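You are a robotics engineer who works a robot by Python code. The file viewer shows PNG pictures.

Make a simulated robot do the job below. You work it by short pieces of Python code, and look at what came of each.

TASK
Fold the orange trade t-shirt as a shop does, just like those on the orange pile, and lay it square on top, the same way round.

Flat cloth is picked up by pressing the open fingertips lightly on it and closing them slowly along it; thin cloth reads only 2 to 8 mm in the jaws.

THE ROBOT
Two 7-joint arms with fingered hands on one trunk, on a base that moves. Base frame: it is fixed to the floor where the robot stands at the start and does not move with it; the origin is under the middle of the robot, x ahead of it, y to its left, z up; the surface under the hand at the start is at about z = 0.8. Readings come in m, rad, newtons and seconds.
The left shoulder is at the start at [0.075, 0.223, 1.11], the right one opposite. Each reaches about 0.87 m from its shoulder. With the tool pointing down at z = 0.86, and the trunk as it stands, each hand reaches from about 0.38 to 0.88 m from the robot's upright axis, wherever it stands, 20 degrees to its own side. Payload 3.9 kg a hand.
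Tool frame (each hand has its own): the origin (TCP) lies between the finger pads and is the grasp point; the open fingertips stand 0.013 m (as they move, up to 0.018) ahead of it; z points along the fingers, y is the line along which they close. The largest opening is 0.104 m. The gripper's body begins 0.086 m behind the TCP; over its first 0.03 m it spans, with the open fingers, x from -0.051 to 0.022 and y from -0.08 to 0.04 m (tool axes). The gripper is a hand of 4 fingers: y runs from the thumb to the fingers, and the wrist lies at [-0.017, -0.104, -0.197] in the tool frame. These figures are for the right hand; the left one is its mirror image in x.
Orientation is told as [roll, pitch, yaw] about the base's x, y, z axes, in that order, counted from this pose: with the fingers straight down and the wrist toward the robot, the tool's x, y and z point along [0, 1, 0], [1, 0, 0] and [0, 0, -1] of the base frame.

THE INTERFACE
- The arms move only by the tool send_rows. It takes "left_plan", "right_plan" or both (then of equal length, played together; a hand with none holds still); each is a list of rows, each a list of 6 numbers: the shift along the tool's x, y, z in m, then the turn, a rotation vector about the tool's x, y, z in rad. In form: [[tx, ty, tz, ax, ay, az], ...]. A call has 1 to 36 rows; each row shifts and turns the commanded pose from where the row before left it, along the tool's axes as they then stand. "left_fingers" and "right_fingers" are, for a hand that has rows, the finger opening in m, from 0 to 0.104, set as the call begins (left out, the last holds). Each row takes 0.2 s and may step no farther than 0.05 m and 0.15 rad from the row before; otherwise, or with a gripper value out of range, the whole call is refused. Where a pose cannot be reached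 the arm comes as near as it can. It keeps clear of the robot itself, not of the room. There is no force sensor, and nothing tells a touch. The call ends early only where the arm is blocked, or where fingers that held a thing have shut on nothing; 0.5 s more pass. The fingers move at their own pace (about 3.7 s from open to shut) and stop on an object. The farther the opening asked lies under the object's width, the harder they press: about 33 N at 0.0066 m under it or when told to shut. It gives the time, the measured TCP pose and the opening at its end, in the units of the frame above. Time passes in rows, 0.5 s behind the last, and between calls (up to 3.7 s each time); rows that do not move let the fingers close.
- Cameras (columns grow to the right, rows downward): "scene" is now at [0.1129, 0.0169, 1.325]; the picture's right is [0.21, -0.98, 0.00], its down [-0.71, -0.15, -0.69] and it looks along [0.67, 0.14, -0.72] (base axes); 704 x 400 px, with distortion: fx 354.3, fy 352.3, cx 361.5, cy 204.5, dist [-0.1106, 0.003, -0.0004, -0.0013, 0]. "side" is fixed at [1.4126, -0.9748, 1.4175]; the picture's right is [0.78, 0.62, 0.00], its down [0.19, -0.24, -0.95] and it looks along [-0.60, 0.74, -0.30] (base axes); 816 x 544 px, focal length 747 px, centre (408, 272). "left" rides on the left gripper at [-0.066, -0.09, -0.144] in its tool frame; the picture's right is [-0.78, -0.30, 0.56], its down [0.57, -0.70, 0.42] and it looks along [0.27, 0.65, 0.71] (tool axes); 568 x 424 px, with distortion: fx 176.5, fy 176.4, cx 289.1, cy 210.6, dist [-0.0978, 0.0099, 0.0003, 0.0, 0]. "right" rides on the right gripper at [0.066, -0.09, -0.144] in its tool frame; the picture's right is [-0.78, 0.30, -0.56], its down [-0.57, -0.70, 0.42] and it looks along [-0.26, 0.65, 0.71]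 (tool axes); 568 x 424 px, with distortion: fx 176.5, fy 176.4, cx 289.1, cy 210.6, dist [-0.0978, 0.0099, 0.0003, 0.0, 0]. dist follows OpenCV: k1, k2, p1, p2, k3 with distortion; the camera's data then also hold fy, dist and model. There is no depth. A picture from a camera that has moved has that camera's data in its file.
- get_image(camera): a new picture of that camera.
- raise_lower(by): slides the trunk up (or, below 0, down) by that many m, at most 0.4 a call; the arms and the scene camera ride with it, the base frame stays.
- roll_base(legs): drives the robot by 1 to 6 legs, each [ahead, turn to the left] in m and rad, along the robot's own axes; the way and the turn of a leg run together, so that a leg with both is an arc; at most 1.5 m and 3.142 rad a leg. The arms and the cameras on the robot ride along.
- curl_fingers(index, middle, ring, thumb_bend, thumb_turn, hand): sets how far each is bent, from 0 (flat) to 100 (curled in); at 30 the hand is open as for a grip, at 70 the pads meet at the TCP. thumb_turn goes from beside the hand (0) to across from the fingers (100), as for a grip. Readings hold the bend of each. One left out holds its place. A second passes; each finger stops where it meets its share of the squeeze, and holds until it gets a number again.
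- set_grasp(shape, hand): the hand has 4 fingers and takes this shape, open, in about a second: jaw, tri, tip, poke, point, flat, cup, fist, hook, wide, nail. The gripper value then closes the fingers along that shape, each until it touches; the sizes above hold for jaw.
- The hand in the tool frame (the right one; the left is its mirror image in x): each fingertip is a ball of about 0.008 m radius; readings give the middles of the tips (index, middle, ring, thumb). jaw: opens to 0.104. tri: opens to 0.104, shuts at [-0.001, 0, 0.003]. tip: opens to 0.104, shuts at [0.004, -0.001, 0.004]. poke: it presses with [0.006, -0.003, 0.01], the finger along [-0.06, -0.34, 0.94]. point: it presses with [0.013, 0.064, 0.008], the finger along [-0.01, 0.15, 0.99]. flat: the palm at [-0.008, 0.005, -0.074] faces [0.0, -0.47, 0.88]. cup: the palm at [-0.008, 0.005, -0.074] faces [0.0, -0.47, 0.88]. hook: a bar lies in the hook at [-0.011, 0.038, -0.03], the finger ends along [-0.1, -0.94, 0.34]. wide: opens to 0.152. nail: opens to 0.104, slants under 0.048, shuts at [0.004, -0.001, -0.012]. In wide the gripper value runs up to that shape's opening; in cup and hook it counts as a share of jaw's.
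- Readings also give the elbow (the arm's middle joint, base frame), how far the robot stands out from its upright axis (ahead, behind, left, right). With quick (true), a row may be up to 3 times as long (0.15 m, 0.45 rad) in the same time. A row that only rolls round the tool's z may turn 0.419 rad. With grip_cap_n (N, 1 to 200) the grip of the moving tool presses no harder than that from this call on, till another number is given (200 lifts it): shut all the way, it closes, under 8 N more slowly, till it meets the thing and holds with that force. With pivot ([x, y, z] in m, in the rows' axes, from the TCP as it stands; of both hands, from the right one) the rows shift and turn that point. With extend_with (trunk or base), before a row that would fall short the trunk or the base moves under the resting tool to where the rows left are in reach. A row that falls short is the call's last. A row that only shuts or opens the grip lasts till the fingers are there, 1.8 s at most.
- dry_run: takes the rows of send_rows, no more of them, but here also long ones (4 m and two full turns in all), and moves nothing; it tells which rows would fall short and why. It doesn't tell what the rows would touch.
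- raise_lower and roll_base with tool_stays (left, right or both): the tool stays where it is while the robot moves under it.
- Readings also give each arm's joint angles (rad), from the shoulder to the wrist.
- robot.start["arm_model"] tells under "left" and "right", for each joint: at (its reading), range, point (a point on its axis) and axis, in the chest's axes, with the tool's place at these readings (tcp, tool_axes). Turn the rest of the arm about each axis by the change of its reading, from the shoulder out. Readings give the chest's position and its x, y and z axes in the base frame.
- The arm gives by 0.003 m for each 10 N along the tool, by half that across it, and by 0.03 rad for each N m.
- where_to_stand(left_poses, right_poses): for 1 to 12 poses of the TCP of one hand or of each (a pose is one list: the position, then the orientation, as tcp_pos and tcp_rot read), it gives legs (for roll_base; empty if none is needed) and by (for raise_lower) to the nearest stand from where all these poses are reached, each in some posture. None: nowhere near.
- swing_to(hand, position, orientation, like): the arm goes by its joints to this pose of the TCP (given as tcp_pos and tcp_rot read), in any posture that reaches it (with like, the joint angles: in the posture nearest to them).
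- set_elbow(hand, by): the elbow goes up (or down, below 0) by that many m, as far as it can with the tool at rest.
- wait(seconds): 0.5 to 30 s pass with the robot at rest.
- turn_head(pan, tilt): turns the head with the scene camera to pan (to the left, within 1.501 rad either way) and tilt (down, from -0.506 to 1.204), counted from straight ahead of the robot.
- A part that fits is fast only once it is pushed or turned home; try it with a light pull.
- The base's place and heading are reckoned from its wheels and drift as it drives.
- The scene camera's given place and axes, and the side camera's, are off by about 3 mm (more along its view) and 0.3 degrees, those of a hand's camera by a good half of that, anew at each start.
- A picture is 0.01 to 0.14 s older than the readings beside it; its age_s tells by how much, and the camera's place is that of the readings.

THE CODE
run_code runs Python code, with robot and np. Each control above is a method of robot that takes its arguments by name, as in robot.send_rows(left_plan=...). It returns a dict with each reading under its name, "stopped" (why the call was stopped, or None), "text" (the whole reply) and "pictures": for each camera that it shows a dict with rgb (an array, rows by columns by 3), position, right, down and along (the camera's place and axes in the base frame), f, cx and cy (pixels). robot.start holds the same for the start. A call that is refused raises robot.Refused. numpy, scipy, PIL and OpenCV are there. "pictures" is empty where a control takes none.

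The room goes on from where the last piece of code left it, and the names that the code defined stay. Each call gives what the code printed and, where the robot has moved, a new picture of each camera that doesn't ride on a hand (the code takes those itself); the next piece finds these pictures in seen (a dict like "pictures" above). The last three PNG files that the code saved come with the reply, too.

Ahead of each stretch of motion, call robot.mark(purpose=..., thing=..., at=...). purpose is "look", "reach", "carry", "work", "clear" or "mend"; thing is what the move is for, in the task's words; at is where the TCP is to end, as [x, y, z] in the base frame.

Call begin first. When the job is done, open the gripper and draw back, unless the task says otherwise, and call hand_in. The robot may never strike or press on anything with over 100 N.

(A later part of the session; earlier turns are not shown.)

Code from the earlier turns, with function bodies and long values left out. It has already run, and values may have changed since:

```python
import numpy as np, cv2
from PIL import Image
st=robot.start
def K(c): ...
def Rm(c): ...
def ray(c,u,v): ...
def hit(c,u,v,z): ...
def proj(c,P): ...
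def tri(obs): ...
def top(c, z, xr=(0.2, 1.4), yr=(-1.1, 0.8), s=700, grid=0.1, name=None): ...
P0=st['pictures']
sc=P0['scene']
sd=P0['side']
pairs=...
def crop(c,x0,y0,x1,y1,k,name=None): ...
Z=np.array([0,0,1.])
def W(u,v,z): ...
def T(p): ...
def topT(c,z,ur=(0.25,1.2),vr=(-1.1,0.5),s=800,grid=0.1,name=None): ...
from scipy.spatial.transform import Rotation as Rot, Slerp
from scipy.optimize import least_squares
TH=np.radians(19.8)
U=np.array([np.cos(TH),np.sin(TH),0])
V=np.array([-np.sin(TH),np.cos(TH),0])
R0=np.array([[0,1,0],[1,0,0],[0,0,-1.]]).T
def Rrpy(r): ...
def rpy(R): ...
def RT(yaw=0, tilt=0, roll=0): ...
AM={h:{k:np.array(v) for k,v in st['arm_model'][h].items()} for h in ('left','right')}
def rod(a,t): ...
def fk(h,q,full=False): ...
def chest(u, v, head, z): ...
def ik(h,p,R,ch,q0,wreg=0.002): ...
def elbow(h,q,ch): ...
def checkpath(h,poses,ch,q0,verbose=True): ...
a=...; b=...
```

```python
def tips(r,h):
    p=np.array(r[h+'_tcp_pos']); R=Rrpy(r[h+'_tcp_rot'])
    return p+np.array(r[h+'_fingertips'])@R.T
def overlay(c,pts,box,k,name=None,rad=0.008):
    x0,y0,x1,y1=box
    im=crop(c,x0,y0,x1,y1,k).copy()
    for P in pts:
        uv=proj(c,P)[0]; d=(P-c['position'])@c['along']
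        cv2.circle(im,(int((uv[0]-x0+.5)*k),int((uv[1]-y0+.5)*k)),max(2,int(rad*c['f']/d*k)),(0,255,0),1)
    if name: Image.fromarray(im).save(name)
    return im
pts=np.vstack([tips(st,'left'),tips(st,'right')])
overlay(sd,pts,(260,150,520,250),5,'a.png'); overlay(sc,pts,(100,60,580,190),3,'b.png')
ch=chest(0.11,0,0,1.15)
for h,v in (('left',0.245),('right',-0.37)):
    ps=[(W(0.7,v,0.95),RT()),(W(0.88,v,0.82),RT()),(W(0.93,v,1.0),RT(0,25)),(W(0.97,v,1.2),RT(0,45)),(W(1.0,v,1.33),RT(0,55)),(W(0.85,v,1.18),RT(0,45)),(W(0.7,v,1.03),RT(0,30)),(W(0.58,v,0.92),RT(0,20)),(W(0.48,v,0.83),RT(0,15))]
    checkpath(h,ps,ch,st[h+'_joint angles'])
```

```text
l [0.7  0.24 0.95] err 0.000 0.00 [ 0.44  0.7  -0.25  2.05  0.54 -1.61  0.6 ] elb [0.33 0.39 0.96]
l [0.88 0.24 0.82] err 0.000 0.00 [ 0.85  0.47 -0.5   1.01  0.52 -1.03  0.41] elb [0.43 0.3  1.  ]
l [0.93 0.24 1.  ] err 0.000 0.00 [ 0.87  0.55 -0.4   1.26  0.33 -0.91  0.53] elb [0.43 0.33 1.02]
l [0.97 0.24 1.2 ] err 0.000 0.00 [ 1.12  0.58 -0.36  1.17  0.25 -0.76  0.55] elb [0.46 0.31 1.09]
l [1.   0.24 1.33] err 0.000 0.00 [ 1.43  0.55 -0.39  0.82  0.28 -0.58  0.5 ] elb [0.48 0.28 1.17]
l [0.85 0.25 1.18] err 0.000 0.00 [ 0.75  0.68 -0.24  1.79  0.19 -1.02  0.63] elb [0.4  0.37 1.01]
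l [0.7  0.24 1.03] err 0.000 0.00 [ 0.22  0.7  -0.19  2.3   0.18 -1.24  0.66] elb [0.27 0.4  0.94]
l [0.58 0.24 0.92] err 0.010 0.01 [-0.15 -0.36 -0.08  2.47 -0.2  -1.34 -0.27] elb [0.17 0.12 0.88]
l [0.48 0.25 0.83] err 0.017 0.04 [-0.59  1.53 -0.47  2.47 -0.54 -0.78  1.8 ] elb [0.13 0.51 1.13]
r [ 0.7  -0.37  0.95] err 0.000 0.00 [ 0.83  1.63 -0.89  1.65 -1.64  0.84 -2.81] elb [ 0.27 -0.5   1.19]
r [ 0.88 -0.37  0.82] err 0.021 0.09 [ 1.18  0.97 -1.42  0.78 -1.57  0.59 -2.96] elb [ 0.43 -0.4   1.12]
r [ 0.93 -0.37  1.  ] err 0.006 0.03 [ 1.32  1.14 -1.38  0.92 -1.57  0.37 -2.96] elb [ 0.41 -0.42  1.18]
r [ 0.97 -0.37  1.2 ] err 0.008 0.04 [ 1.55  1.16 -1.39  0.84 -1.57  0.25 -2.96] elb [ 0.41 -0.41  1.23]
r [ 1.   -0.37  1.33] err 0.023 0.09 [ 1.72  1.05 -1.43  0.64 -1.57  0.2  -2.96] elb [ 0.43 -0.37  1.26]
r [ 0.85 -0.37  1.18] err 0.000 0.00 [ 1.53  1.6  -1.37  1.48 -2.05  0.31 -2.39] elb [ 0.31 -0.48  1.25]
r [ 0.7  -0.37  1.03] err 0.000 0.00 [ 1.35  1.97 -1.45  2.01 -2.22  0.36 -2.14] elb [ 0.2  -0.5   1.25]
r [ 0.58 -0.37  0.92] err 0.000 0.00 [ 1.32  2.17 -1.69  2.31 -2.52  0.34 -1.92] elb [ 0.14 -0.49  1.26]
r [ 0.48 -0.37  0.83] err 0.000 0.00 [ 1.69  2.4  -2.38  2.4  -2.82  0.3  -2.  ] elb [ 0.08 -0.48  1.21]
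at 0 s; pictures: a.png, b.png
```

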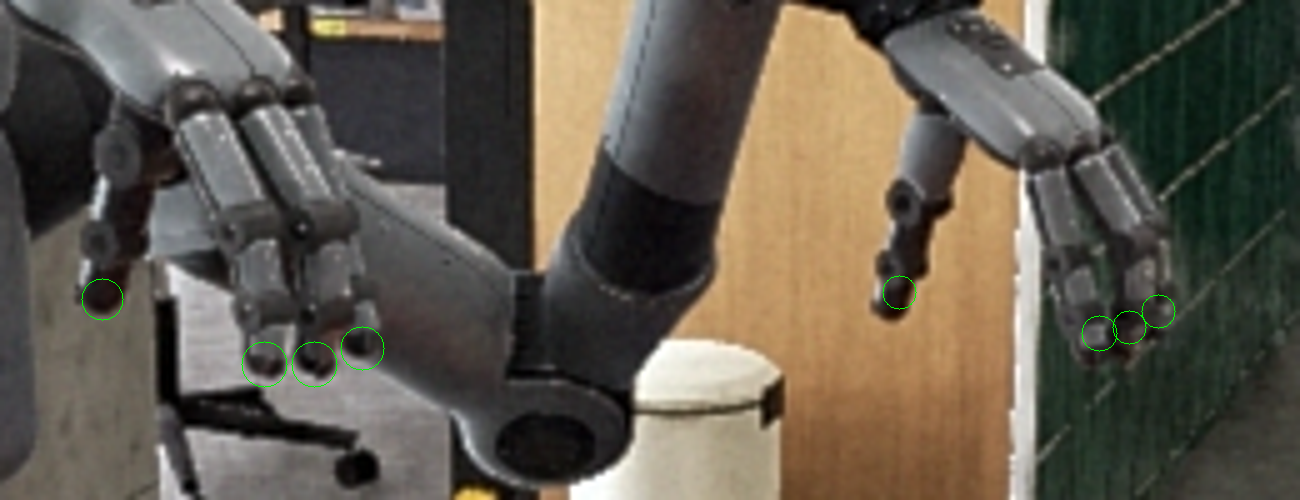

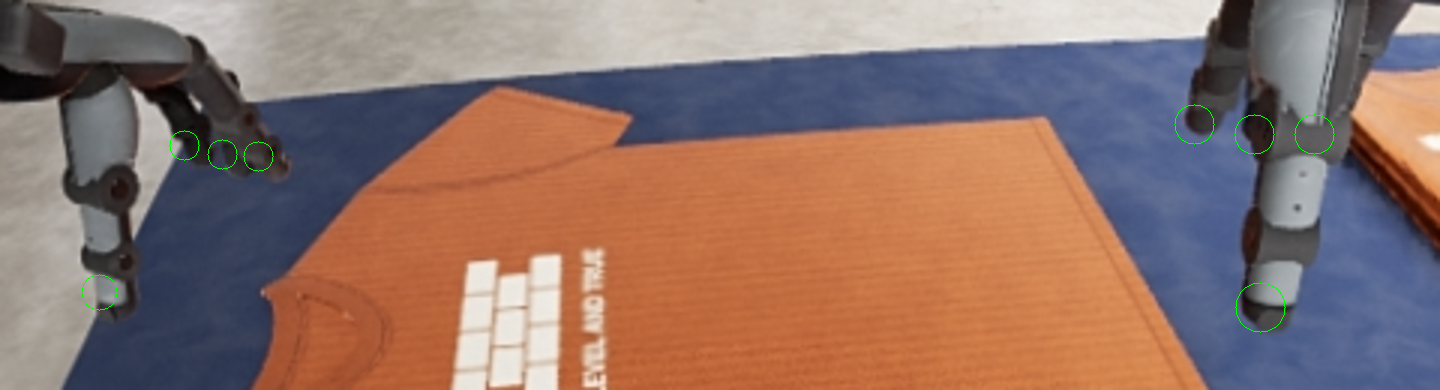

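```python
last=st
def show(r,keys=('tcp','width')):
    s='t=%.1f stopped=%s'%(r['time_s'],r['stopped'])
    for h in ('left','right'):
        p=T(r[h+'_tcp_pos']); R=Rot.from_euler('z',-TH).as_matrix()@Rrpy(r[h+'_tcp_rot'])
        s+='\n %s uvz %s rpy %s w %.4f q %s elb %s'%(h,np.round(p,4),np.round(np.degrees(rpy(R)),1),r[h+'_width'],np.round(r[h+'_joint angles'],2),np.round(T(r[h+'_elbow']),2))
    b=r['robot x, y, heading']; s+='\n base uv %s head %.1f chest z %.3f'%(np.round(T([b[0],b[1],0])[:2],3),np.degrees(b[2]-TH),r['chest position'][2])
    print(s)
def cur(h,r=None):
    r=r or last
    return np.array(r[h+'_tcp_pos']),Rrpy(r[h+'_tcp_rot'])
def curch(r=None):
    r=r or last
    return np.array(r['chest position']),np.array(r['chest axes']).T
print('leg',T(hit(sc,607,363,0)))
robot.mark(purpose='reach',thing='orange t-shirt',at=W(0.88,-0.37,0.82).tolist())
last=robot.roll_base(legs=[[0.128,0],[0,float(TH-0.002)]])
show(last)
last=robot.turn_head(pan=0.0,tilt=0.80)
print(last['text'])
```

```text
leg [ 0.39017231 -1.02320578  0.        ]
t=2.9 stopped=None
 left uvz [0.5871 0.3564 1.0342] rpy [ 0.6 -0.4  0. ] w 0.1036 q [ 0.26  0.85  0.41  2.25  0.94 -1.92  0.33] elb [0.29 0.4  0.94]
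 right uvz [ 0.5764 -0.1224  1.1137] rpy [-0.2  0.3 -0.1] w 0.1036 q [ 1.45  1.11 -0.72  1.98 -1.81  1.78 -2.05] elb [ 0.42 -0.45  1.18]
 base uv [ 0.119 -0.043] head -0.4 chest z 1.111
time_s: 4.1
left_tcp_pos: [0.4309, 0.5346, 1.0344]
left_tcp_rot: [0.009, -0.007, 0.347]
left_width: 0.1036
left_shape: jaw
left_bend: [30.0, 30.0, 30.0, 30.0, 98.0]
left_fingertips: [[-0.012, 0.059, 0.0016], [0.0112, 0.0597, 0.0034], [0.035, 0.06, 0.0003], [0.0004, -0.0598, 0.0011]]
left_joint angles: [0.265, 0.846, 0.412, 2.25, 0.937, -1.923, 0.332]
left_elbow: [0.134, 0.473, 0.9419]
right_tcp_pos: [0.5832, 0.0805, 1.1132]
right_tcp_rot: [-0.003, 0.005, 0.344]
right_width: 0.1036
right_shape: jaw
right_bend: [30.0, 30.0, 30.0, 30.0, 98.0]
right_fingertips: [[0.0123, 0.0592, 0.0026], [-0.0122, 0.0601, 0.0037], [-0.0351, 0.0596, 0.0004], [-0.0003, -0.06, 0.0006]]
right_joint angles: [1.447, 1.114, -0.716, 1.986, -1.81, 1.777, -2.049]
right_elbow: [0.5499, -0.2809, 1.1811]
trunk travel left (down, up): [-0.562, 0.378]
robot x, y, heading: [0.1262, 0.0001, 0.338]
stands out: [0.54, 0.24, 0.52, 0.48]
chest position: [0.1152, -0.0039, 1.1112]
chest axes: [[0.942, 0.3355, 0.0114], [-0.3355, 0.942, -0.0001], [-0.0108, -0.0038, 0.9999]]
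head pan, tilt: [0.0, 0.798]
at 4 s; pictures: scene, side
```

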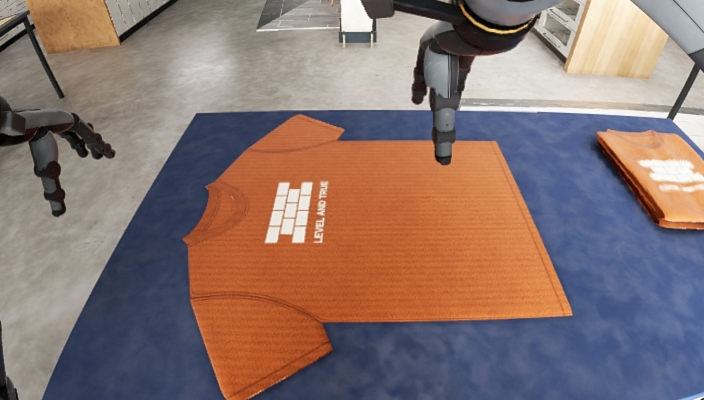

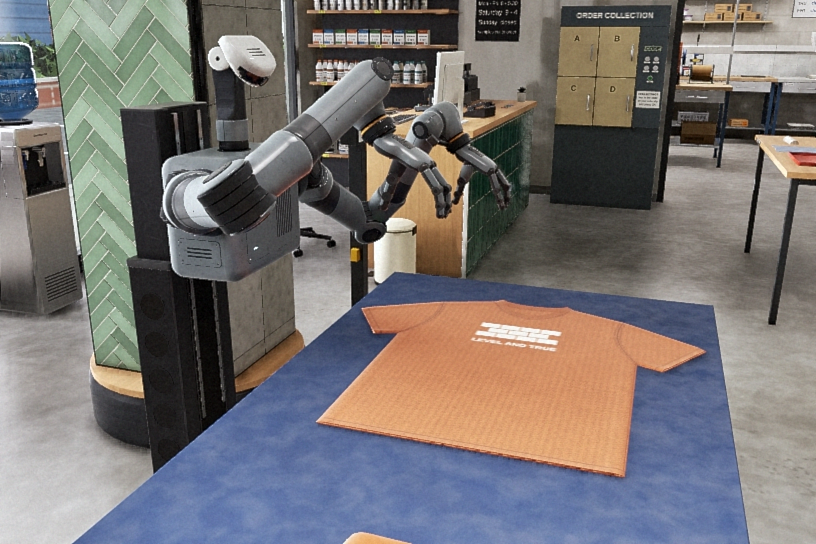

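```python
s1=seen['scene']
topT(s1,0.804,ur=(0.3,1.2),vr=(-0.5,0.5),s=1200,grid=0.05,name='a.png')
topT(s1,0.834,ur=(0.6,1.15),vr=(-1.05,-0.55),s=1600,grid=0.05,name='b.png')
crop(s1,584,115,704,240,7,'c.png')
ch=curch()
rng=np.random.default_rng(0)
lo,hi=AM['right']['range'].T
for i in range(12):
    q,ep,er=ik('right',W(0.78,-0.34,0.95),RT(),ch,lo+(hi-lo)*rng.random(7))
    if ep<0.003: print(np.round(q,2),np.round(T(elbow('right',q,ch)),2))
print()
print(ik('left',W(0.78,0.26,0.95),RT(),ch,np.array(last['left_joint angles'])))
```

```text
[ 2.22 -0.05  2.53  1.43 -1.56 -0.83 -0.95] [ 0.44 -0.13  1.26]
[ 2.09 -0.2   2.27  1.44 -1.36 -1.   -0.93] [ 0.45 -0.11  1.21]
[ 1.12  1.33 -0.96  1.45 -1.79  1.05 -2.72] [ 0.37 -0.51  1.13]
[ 1.63  1.4  -1.69  1.45 -1.52  0.81 -2.7 ] [ 0.37 -0.49  1.21]
[ 1.69  1.39 -1.77  1.45 -1.49  0.78 -2.7 ] [ 0.37 -0.49  1.22]
[ 1.05  1.34 -0.98  1.82  1.13 -1.08  0.81] [ 0.36 -0.51  1.12]
[ 2.21 -0.13  2.53  1.81  1.94  0.9   1.74] [ 0.44 -0.12  1.24]

(array([ 0.64311262,  0.72557693, -0.18403472,  1.73352287,  0.64321051,
       -1.56451264,  0.4254508 ]), np.float64(1.715185314002697e-05), np.float64(4.6985374681216214e-05))
at 4 s; pictures: a.png, b.png, c.png
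```

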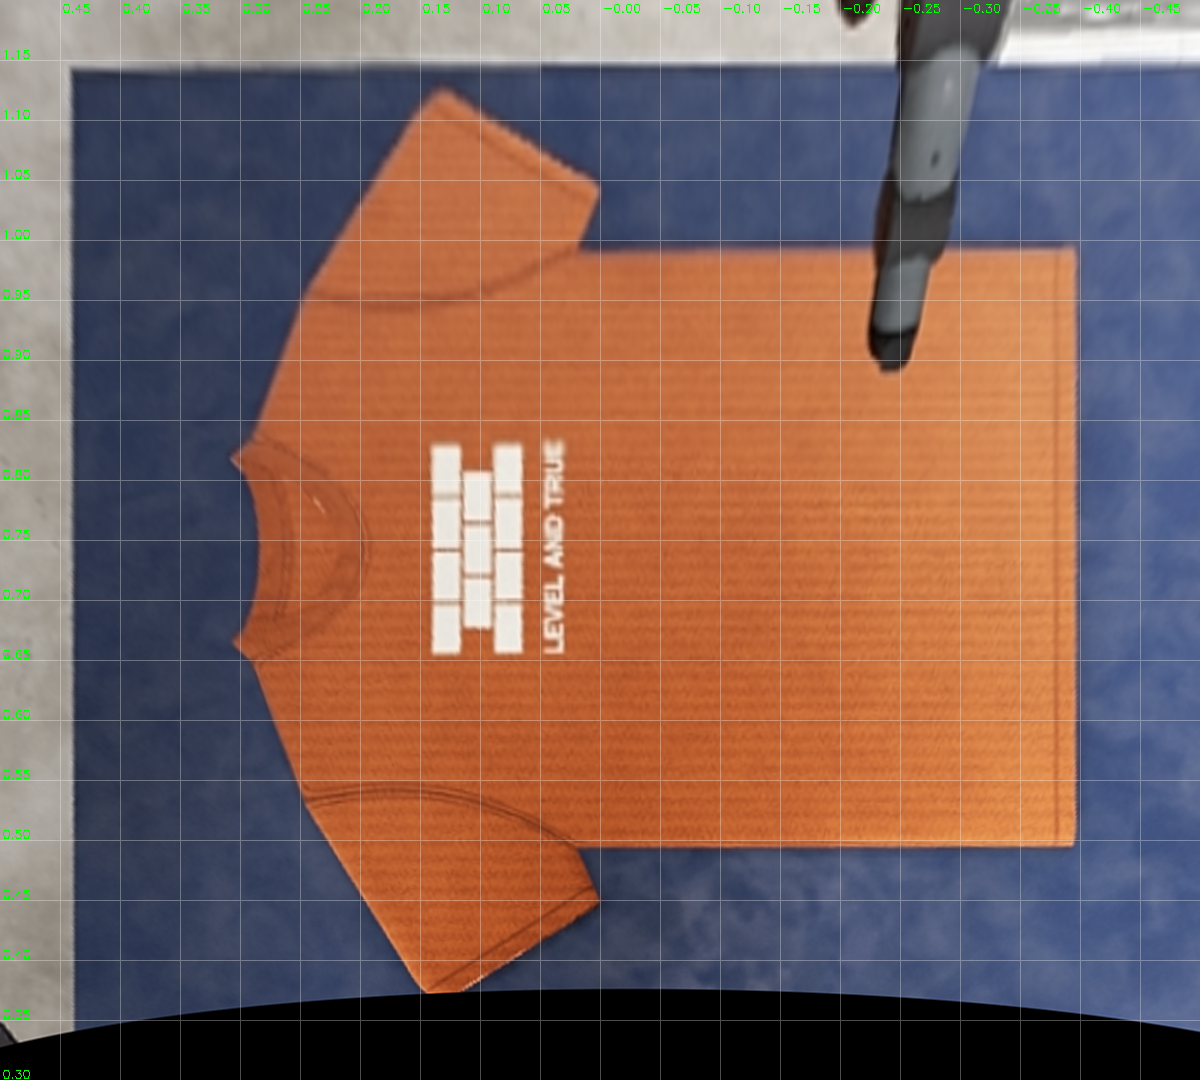

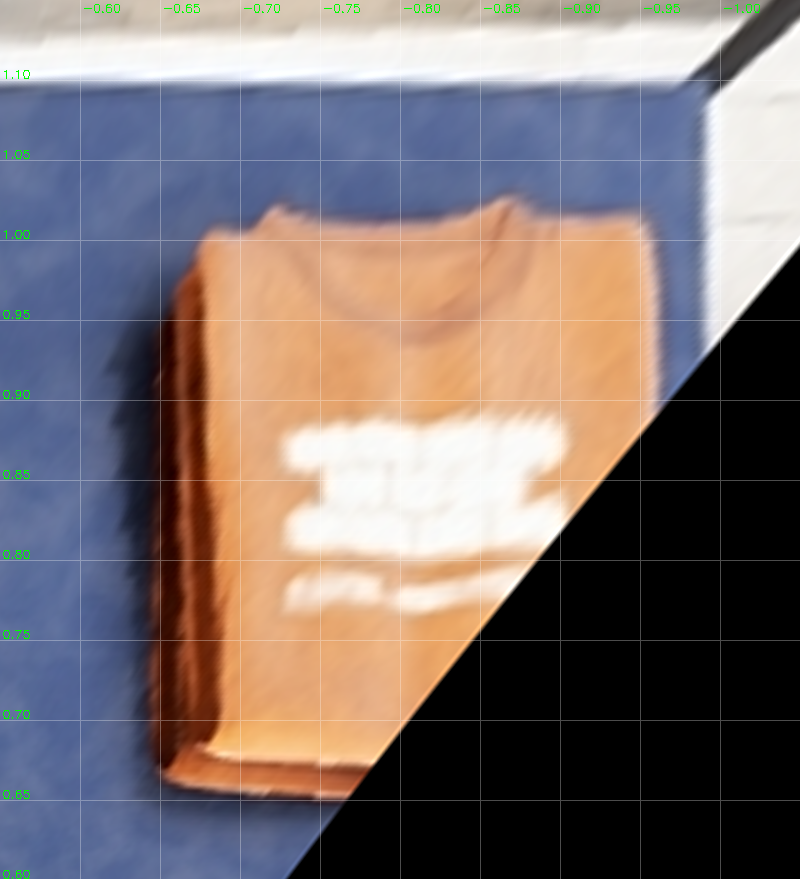

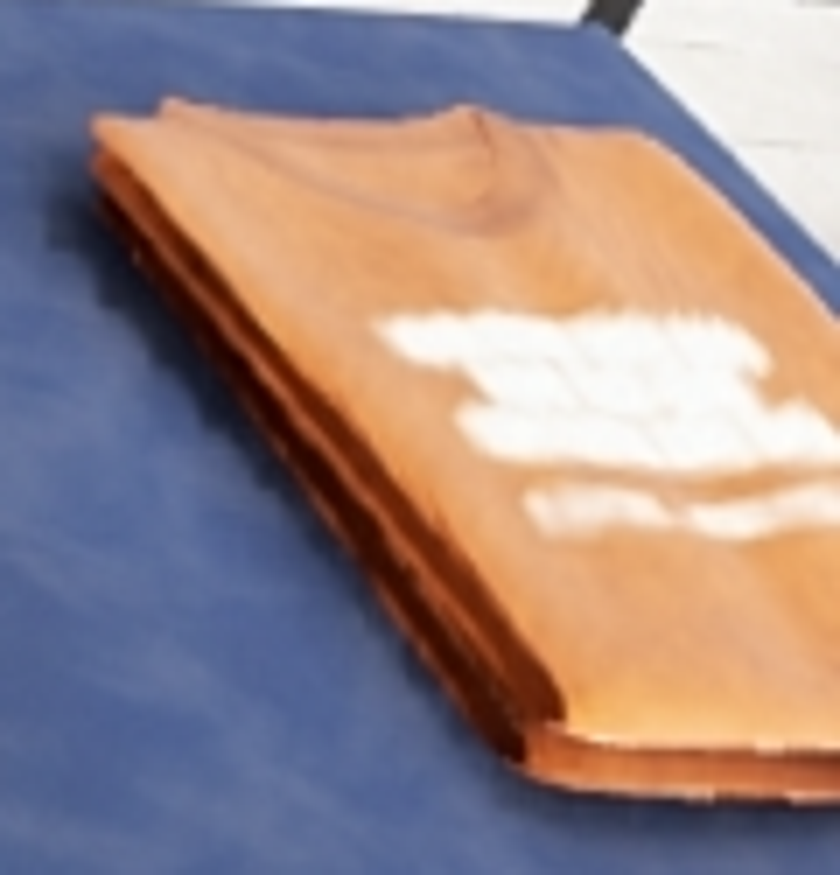

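```python
ch=curch()
pg=W(0.80,-0.35,0.96)
qg,ep,er=ik('right',pg,RT(),ch,np.array([0.8,1.0,-0.5,1.75,0.8,-1.35,0.6])); print(qg,ep,er)
qa=np.array(last['right_joint angles'])
for s in np.linspace(0,1,11):
    p,R=fk('right',qa+(qg-qa)*s); print(np.round(T(ch[0]+ch[1]@p),2),np.round(T(ch[1]@R[:,2]),2))
ch2=chest(0.119,-0.043,0,1.111); ch3=chest(0.119,-0.043,0,1.30)
for h,v,q in (('left',0.245,last['left_joint angles']),('right',-0.37,qg)):
    o=checkpath(h,[(W(0.8,v,0.95),RT()),(W(0.88,v,0.82),RT()),(W(0.92,v,1.0),RT(0,25))],ch2,q)
    checkpath(h,[(W(0.92,v,1.19),RT(0,25)),(W(1.0,v,1.34),RT(0,45)),(W(0.82,v,1.18),RT(0,40)),(W(0.66,v,1.03),RT(0,30)),(W(0.54,v,0.92),RT(0,25)),(W(0.44,v,0.83),RT(0,20))],ch3,o[-1][0])
```

```text
[ 0.81143174  1.03492895 -0.51776622  1.67450651  0.93270513 -1.34153732
  0.59514353] 2.3580597856523937e-06 1.587407728748869e-05
[ 0.59 -0.12  1.11] [-0.02 -0.   -1.  ]
[ 0.56 -0.04  1.12] [-0.2   0.47 -0.86]
[0.54 0.02 1.19] [-0.35  0.82 -0.45]
[0.55 0.03 1.28] [-0.31  0.94  0.12]
[0.6  0.   1.36] [-0.04  0.79  0.61]
[ 0.69 -0.06  1.4 ] [0.39 0.45 0.8 ]
[ 0.78 -0.15  1.38] [0.78 0.05 0.62]
[ 0.85 -0.24  1.31] [ 0.96 -0.24  0.13]
[ 0.88 -0.3   1.19] [ 0.84 -0.34 -0.43]
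[ 0.86 -0.34  1.07] [ 0.47 -0.23 -0.85]
[ 0.8  -0.35  0.96] [ 0.  0. -1.]
l [0.8  0.24 0.95] err 0.000 0.00 [ 0.72  0.67 -0.22  1.64  0.61 -1.55  0.42] elb [0.4  0.33 0.97]
l [0.88 0.24 0.82] err 0.000 0.00 [ 0.82  0.54 -0.39  1.11  0.56 -1.13  0.33] elb [0.43 0.28 0.97]
l [0.92 0.24 1.  ] err 0.000 0.00 [ 0.84  0.62 -0.29  1.37  0.42 -1.01  0.42] elb [0.43 0.31 0.98]
l [0.92 0.24 1.19] err 0.000 0.00 [ 0.84  0.62 -0.29  1.37  0.42 -1.01  0.42] elb [0.43 0.31 1.17]
l [1.   0.24 1.34] err 0.000 0.00 [ 1.15  0.58 -0.31  1.01  0.34 -0.66  0.41] elb [0.48 0.27 1.25]
l [0.82 0.24 1.18] err 0.000 0.00 [ 0.36  0.59 -0.15  1.9   0.13 -0.87  0.54] elb [0.32 0.33 1.08]
l [0.66 0.24 1.03] err 0.000 0.00 [-0.25  0.56 -0.17  2.24 -0.02 -0.78  0.57] elb [0.14 0.33 1.05]
l [0.54 0.24 0.92] err 0.000 0.00 [-0.68  0.46 -0.22  2.25 -0.24 -0.46  0.59] elb [0.02 0.29 1.08]
l [0.44 0.24 0.83] err 0.000 0.00 [-0.92  0.33 -0.23  2.11 -0.37 -0.18  0.56] elb [-0.04  0.24  1.12]
r [ 0.8  -0.37  0.95] err 0.000 0.00 [ 0.79  1.09 -0.54  1.66  0.97 -1.28  0.57] elb [ 0.37 -0.49  1.05]
r [ 0.88 -0.37  0.82] err 0.000 0.00 [ 0.9   0.79 -0.73  1.12  0.88 -0.98  0.42] elb [ 0.43 -0.42  1.01]
r [ 0.92 -0.37  1.  ] err 0.000 0.00 [ 0.89  0.91 -0.57  1.37  0.66 -0.84  0.57] elb [ 0.41 -0.45  1.03]
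r [ 0.92 -0.37  1.19] err 0.000 0.00 [ 0.9   0.92 -0.57  1.37  0.66 -0.84  0.58] elb [ 0.41 -0.45  1.22]
r [ 1.   -0.37  1.34] err 0.000 0.00 [ 1.19  0.78 -0.58  0.99  0.55 -0.55  0.53] elb [ 0.46 -0.4   1.28]
r [ 0.82 -0.37  1.18] err 0.000 0.00 [ 0.33  0.87 -0.22  1.88  0.22 -0.74  0.73] elb [ 0.3  -0.48  1.13]
r [ 0.66 -0.37  1.03] err 0.000 0.00 [-0.29  0.8  -0.13  2.21  0.03 -0.66  0.77] elb [ 0.14 -0.47  1.1 ]
r [ 0.54 -0.37  0.92] err 0.000 0.00 [-0.7   0.62 -0.15  2.21 -0.22 -0.39  0.74] elb [ 0.02 -0.42  1.11]
r [ 0.44 -0.37  0.83] err 0.000 0.00 [-0.91  0.44 -0.17  2.07 -0.35 -0.13  0.67] elb [-0.04 -0.36  1.13]
at 4 s; pictures: none, as the robot has not moved
```

```python
from scipy.interpolate import PchipInterpolator, CubicSpline
from scipy.spatial.transform import RotationSpline
def to_rows(p0,Rr,poses):
    rows=[]; p=p0.copy(); R=Rr.copy()
    for a,B in poses:
        rows.append([float(x) for x in np.r_[R.T@(a-p),Rot.from_matrix(R.T@B).as_rotvec()]]); p=a; R=B
    return rows
def ease(n,a=0.25,e0=True,e1=True):
    t=(np.arange(n)+.5)/n; w=np.ones(n)
    if e0: w=np.minimum(w,0.15+t/a)
    if e1: w=np.minimum(w,0.15+(1-t)/a)
    return np.cumsum(w)/w.sum()
def spline(wps,s,knots=None):
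    P=np.array([w[0] for w in wps]); Rs=Rot.from_matrix(np.array([w[1] for w in wps]))
    if knots is None:
        d=np.linalg.norm(np.diff(P,axis=0),axis=1)+0.15*(Rs[:-1].inv()*Rs[1:]).magnitude()+1e-5
        knots=np.r_[0,np.cumsum(d)]/d.sum()
    s=np.clip(s,0,1); knots=np.array(knots,float); knots[-1]=1
    PT=np.array([T(p) for p in P])
    pp=PchipInterpolator(knots,PT)(s); rr=Slerp(knots,Rs)(s).as_matrix()
    return [(W(*a),b) for a,b in zip(pp,rr)]
CMD={}
def plan(wp,step=0.04,astep=0.13,n=None,knots=None,e0=True,e1=True,start=None):
    start=start or {h:cur(h) for h in wp}
    for k in ([n] if n else range(1,200)):
        s=ease(k,e0=e0,e1=e1)
        poses={h:spline([start[h]]+list(w),s,knots) for h,w in wp.items()}
        rows={h:to_rows(*start[h],poses[h]) for h in wp}
        A=np.vstack(list(rows.values()))
        if n or (np.linalg.norm(A[:,:3],axis=1).max()<=step and np.linalg.norm(A[:,3:],axis=1).max()<=astep): break
    return poses,rows
def send(rows,fing=None,dry=False,**kw):
    global last
    a={h+'_plan':r for h,r in rows.items()}
    if dry:
        r=robot.dry_run(**a); print('DRY',r['text'][:900]); return r
    for h,f in (fing or {}).items(): a[h+'_fingers']=f
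    last=robot.send_rows(**a,**kw); show(last); return last
def go(wp,fing=None,dry=False,step=0.04,astep=0.13,n=None,knots=None,e0=True,e1=True,start=None,**kw):
    poses,rows=plan(wp,step,astep,n,knots,e0,e1,start)
    print('rows',len(next(iter(rows.values()))))
    r=send(rows,fing,dry,**kw)
    if not dry:
        for h in wp: CMD[h]=poses[h][-1]
    return r
def pic(cam):
    return robot.get_image(camera=cam)['pictures'][cam]
robot.mark(purpose='reach',thing='orange t-shirt hem and shoulder',at=W(0.88,-0.37,0.82).tolist())
last=robot.swing_to(hand='right',position=pg.tolist(),orientation=rpy(RT()).tolist(),like=qg.tolist())
show(last)
if last['stopped'] is None:
    wp={'left':[(W(0.80,0.28,0.94),RT()),(W(0.88,0.248,0.85),RT())],'right':[(W(0.88,-0.368,0.85),RT())]}
    go(wp,dry=True)
    go(wp,fing={'left':0.06,'right':0.06})
    print(last['left_fingertips'],last['right_fingertips'],last['left_bend'])
    hl=pic('left'); hr=pic('right')
    Image.fromarray(np.hstack([hl['rgb'],hr['rgb']])).save('h.png')
```

```text
t=9.0 stopped=None
 left uvz [0.5867 0.357  1.0344] rpy [ 0.6 -0.4  0.1] w 0.1036 q [ 0.26  0.85  0.41  2.25  0.94 -1.92  0.33] elb [0.29 0.4  0.94]
 right uvz [ 0.8001 -0.3505  0.9598] rpy [-0.1  0.   0. ] w 0.1040 q [ 0.84  1.01 -0.55  1.61  0.93 -1.33  0.57] elb [ 0.39 -0.47  1.04]
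 base uv [ 0.119 -0.043] head -0.4 chest z 1.111
rows 12
DRY every row is in reach
left fingertips at the last pose, as now bent (base frame): [[0.805, 0.54, 0.845], [0.798, 0.562, 0.844], [0.79, 0.585, 0.848], [0.689, 0.511, 0.847]]
right fingertips at the last pose, as now bent (base frame): [[1.004, -0.016, 0.847], [1.013, -0.038, 0.846], [1.021, -0.06, 0.85], [0.896, -0.068, 0.849]]
rows 12
t=12.6 stopped=None
 left uvz [0.8822 0.2475 0.8487] rpy [-0.1  0.2  0.1] w 0.0614 q [ 0.9   0.61 -0.5   1.06  0.67 -1.12  0.36] elb [0.44 0.29 0.99]
 right uvz [ 0.88   -0.3674  0.8508] rpy [-0.1  0.   0.1] w 0.0611 q [ 0.95  0.75 -0.69  1.06  0.87 -1.03  0.38] elb [ 0.44 -0.41  1.02]
 base uv [ 0.119 -0.043] head -0.4 chest z 1.111
[[-0.0097, 0.0381, 0.0039], [0.0107, 0.0369, 0.0033], [0.0331, 0.0376, -0.0004], [-0.0003, -0.0395, 0.0026]] [[0.0105, 0.037, 0.0045], [-0.0109, 0.0374, 0.0041], [-0.0335, 0.0381, 0.0005], [-0.0006, -0.038, 0.0028]] [46.0, 47.0, 47.0, 46.0, 100.0]
at 13 s; pictures: scene, side, h.png
```

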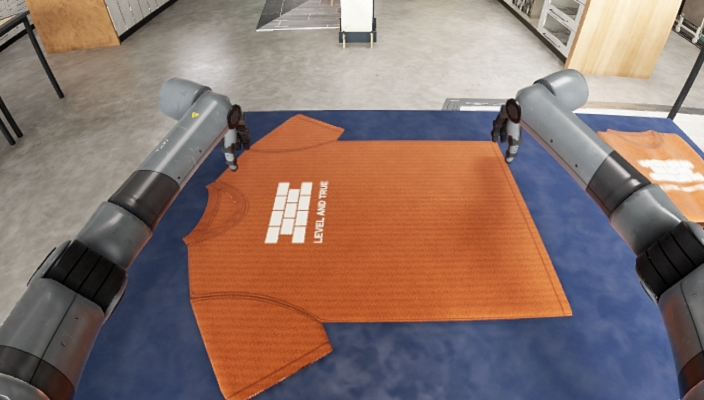

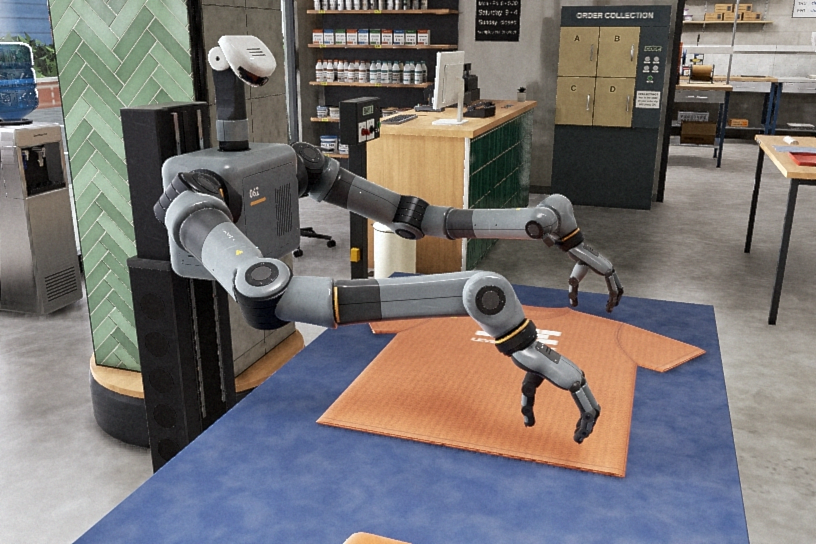

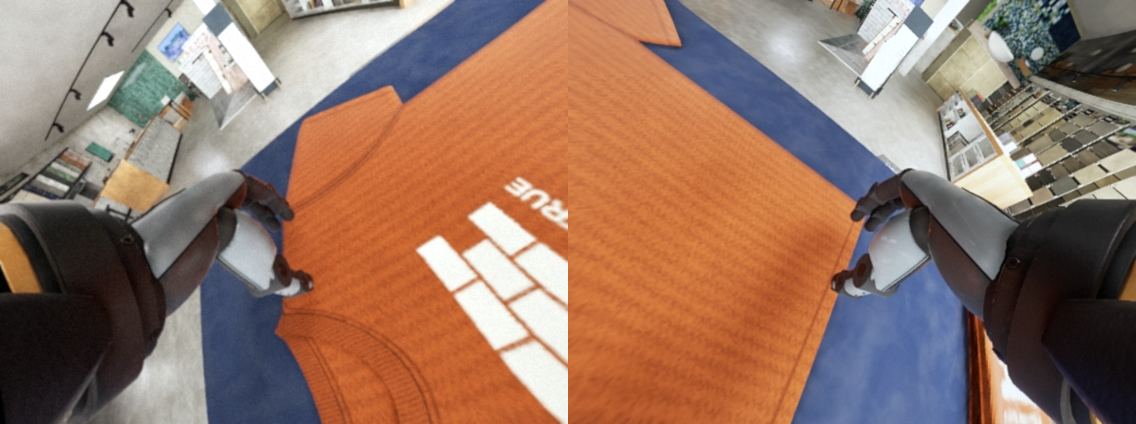

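```python
pts=np.vstack([tips(last,'left'),tips(last,'right')])
a=overlay(seen['side'],pts,(550,265,640,325),8); b=overlay(seen['side'],pts,(510,390,600,450),8)
c=overlay(seen['scene'],pts,(190,120,280,180),8); d=overlay(seen['scene'],pts,(470,120,560,180),8)
Image.fromarray(np.vstack([np.hstack([a,b]),np.hstack([c,d])])).save('a.png')
a=topT(hl,0.805,ur=(0.7,1.1),vr=(0.05,0.4),s=1800,grid=0.05); b=topT(hr,0.805,ur=(0.7,1.1),vr=(-0.5,-0.15),s=1800,grid=0.05)
Image.fromarray(np.hstack([a,b])).save('b.png')
print(np.round([T(p) for p in pts],3))
```

```text
[[ 0.92   0.238  0.845]
 [ 0.919  0.258  0.845]
 [ 0.92   0.281  0.849]
 [ 0.843  0.247  0.846]
 [ 0.917 -0.357  0.846]
 [ 0.917 -0.378  0.847]
 [ 0.918 -0.401  0.85 ]
 [ 0.842 -0.368  0.848]]
at 13 s; pictures: a.png, b.png
```

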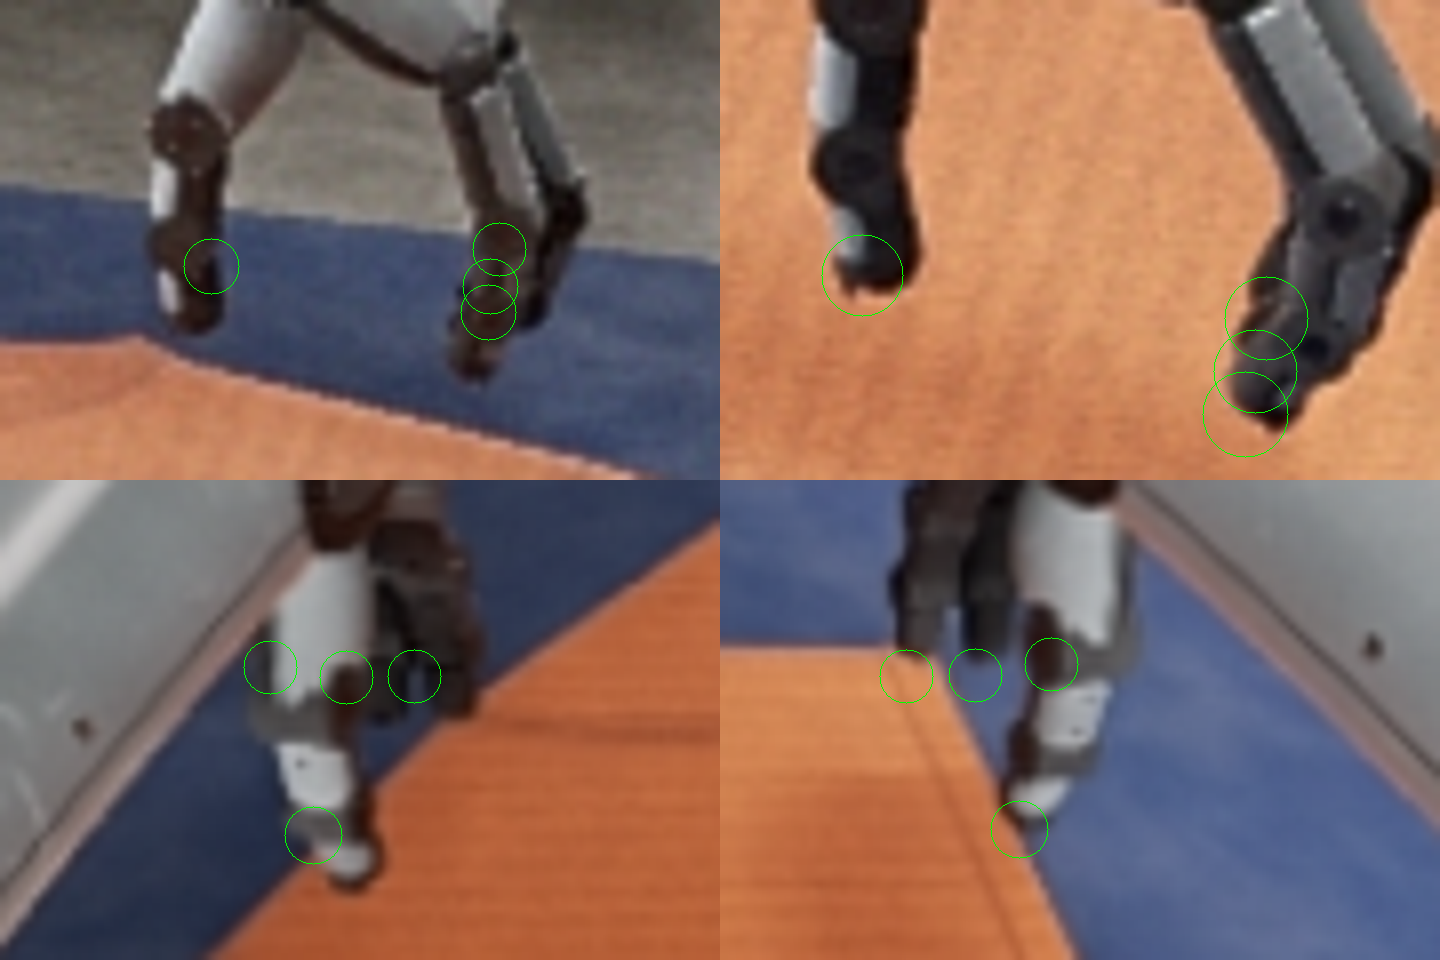

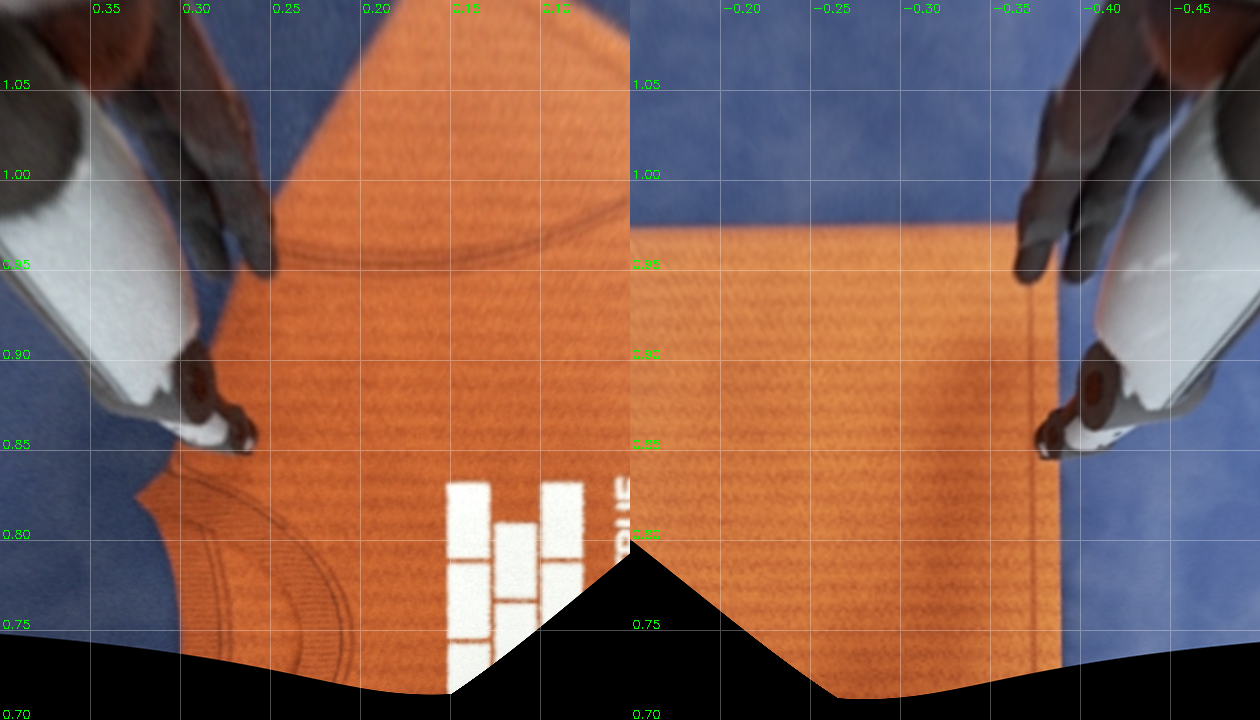

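```python
go({'left':[(W(0.883,0.258,0.835),RT()),(W(0.883,0.258,0.821),RT())],'right':[(W(0.873,-0.364,0.825),RT()),(W(0.873,-0.364,0.808),RT())]},n=6)
print(last['left_fingertips'],last['right_fingertips'],last['left_bend'],last['right_bend'])
def look(names=('left','right'),name='h.png',k=1):
    global PH
    PH={n:pic(n) for n in names}
    im=np.hstack([PH[n]['rgb'] for n in names]); Image.fromarray(im).resize((im.shape[1]*k,im.shape[0]*k),Image.BICUBIC).save(name)
def zoomtcp(c,h,half=45,k=7):
    uv=proj(c,cur(h)[0])[0]; H,Wd=c['rgb'].shape[:2]
    x0=int(np.clip(uv[0]-half,0,Wd-2*half)); y0=int(np.clip(uv[1]-half*2//3,0,H-half*4//3))
    return crop(c,x0,y0,x0+2*half,y0+half*4//3,k)
def zooms(name='z.png'):
    sdn=pic('side'); l=pic('left'); r=pic('right')
    Image.fromarray(np.vstack([np.hstack([zoomtcp(sdn,'left'),zoomtcp(sdn,'right')]),np.hstack([zoomtcp(l,'left',105,3),zoomtcp(r,'right',105,3)])])).save(name)
zooms()
```

```text
rows 6
t=14.2 stopped=None
 left uvz [0.8826 0.2575 0.8218] rpy [ 0.1 -0.1  0.1] w 0.0614 q [ 0.88  0.59 -0.51  1.    0.67 -1.05  0.33] elb [0.44 0.29 0.98]
 right uvz [ 0.8728 -0.3634  0.8083] rpy [ 0.3 -0.1  0.1] w 0.0611 q [ 0.88  0.72 -0.7   1.05  0.83 -0.96  0.39] elb [ 0.43 -0.41  1.  ]
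 base uv [ 0.119 -0.043] head -0.4 chest z 1.111
[[-0.0097, 0.0381, 0.0039], [0.0107, 0.0369, 0.0033], [0.0331, 0.0376, -0.0004], [-0.0003, -0.0395, 0.0026]] [[0.0105, 0.037, 0.0045], [-0.0109, 0.0374, 0.0041], [-0.0335, 0.0381, 0.0005], [-0.0006, -0.038, 0.0028]] [46.0, 47.0, 47.0, 46.0, 100.0] [47.0, 47.0, 47.0, 46.0, 99.0]
at 14 s; pictures: scene, side, z.png
```

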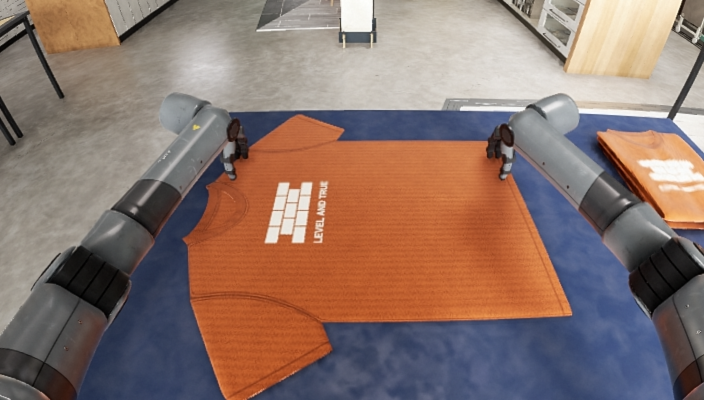

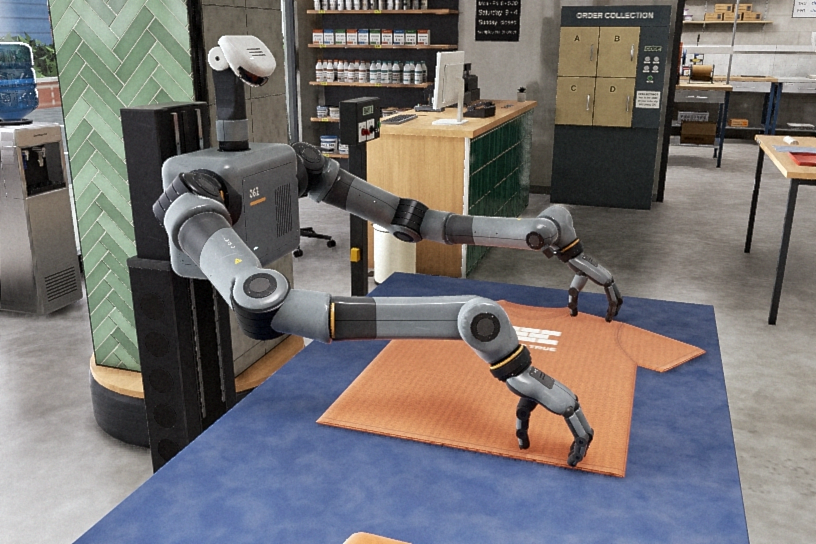

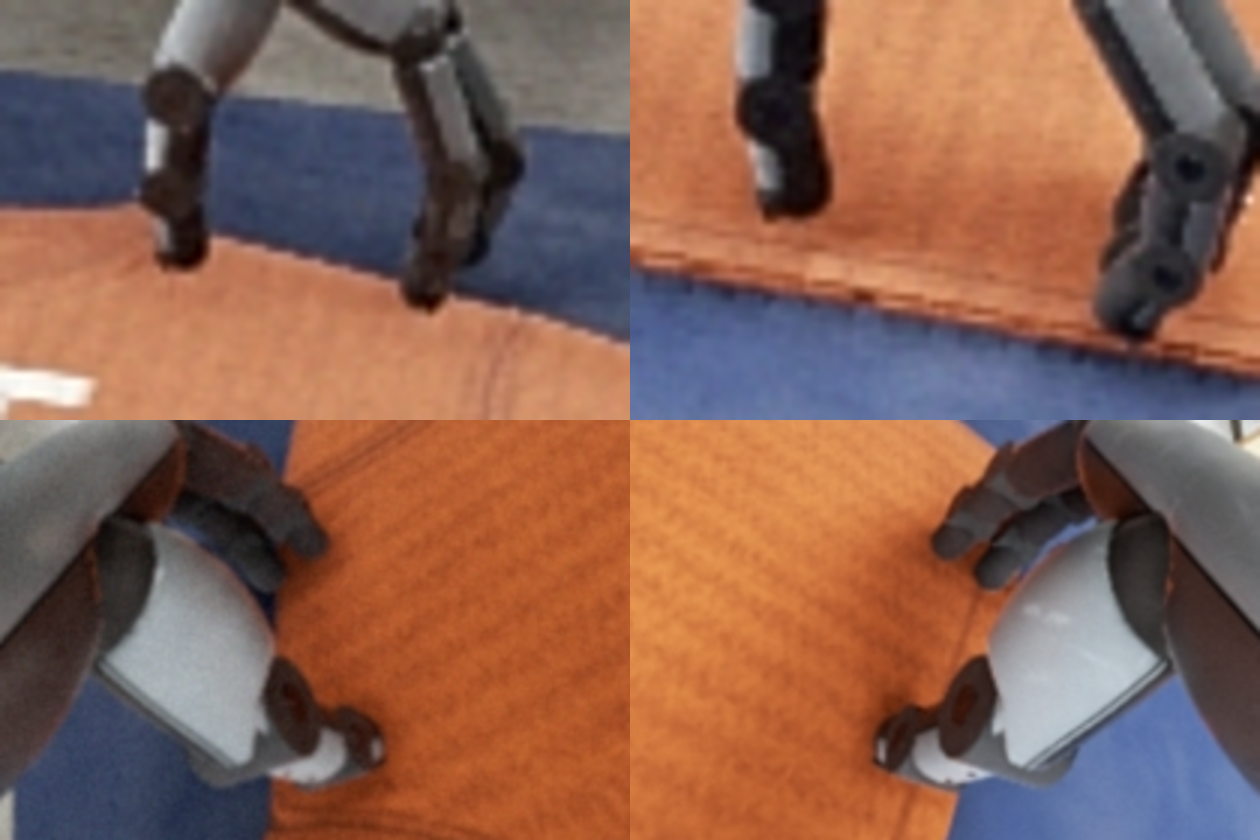

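```python
go({'left':[(W(0.883,0.252,0.816),RT())],'right':[(W(0.873,-0.364,0.803),RT())]},n=2,start=dict(CMD))
print(last['left_fingertips'],last['right_fingertips'],last['left_bend'],last['right_bend'])
zooms()
```

```text
rows 2
t=15.0 stopped=None
 left uvz [0.8829 0.2526 0.8209] rpy [ 0.2 -0.5  0.1] w 0.0611 q [ 0.88  0.58 -0.51  1.01  0.65 -1.04  0.34] elb [0.44 0.29 0.98]
 right uvz [ 0.8728 -0.3634  0.8065] rpy [ 0.2 -0.1  0. ] w 0.0588 q [ 0.89  0.72 -0.7   1.04  0.83 -0.95  0.39] elb [ 0.43 -0.41  1.  ]
 base uv [ 0.119 -0.043] head -0.4 chest z 1.111
[[-0.01, 0.0369, 0.0035], [0.0109, 0.0371, 0.0046], [0.0331, 0.0376, -0.0004], [-0.0003, -0.0395, 0.0026]] [[0.0105, 0.037, 0.0045], [-0.0109, 0.0374, 0.0041], [-0.0335, 0.0381, 0.0005], [-0.001, -0.039, 0.0023]] [47.0, 47.0, 47.0, 46.0, 100.0] [47.0, 47.0, 47.0, 48.0, 100.0]
at 15 s; pictures: scene, side, z.png
```

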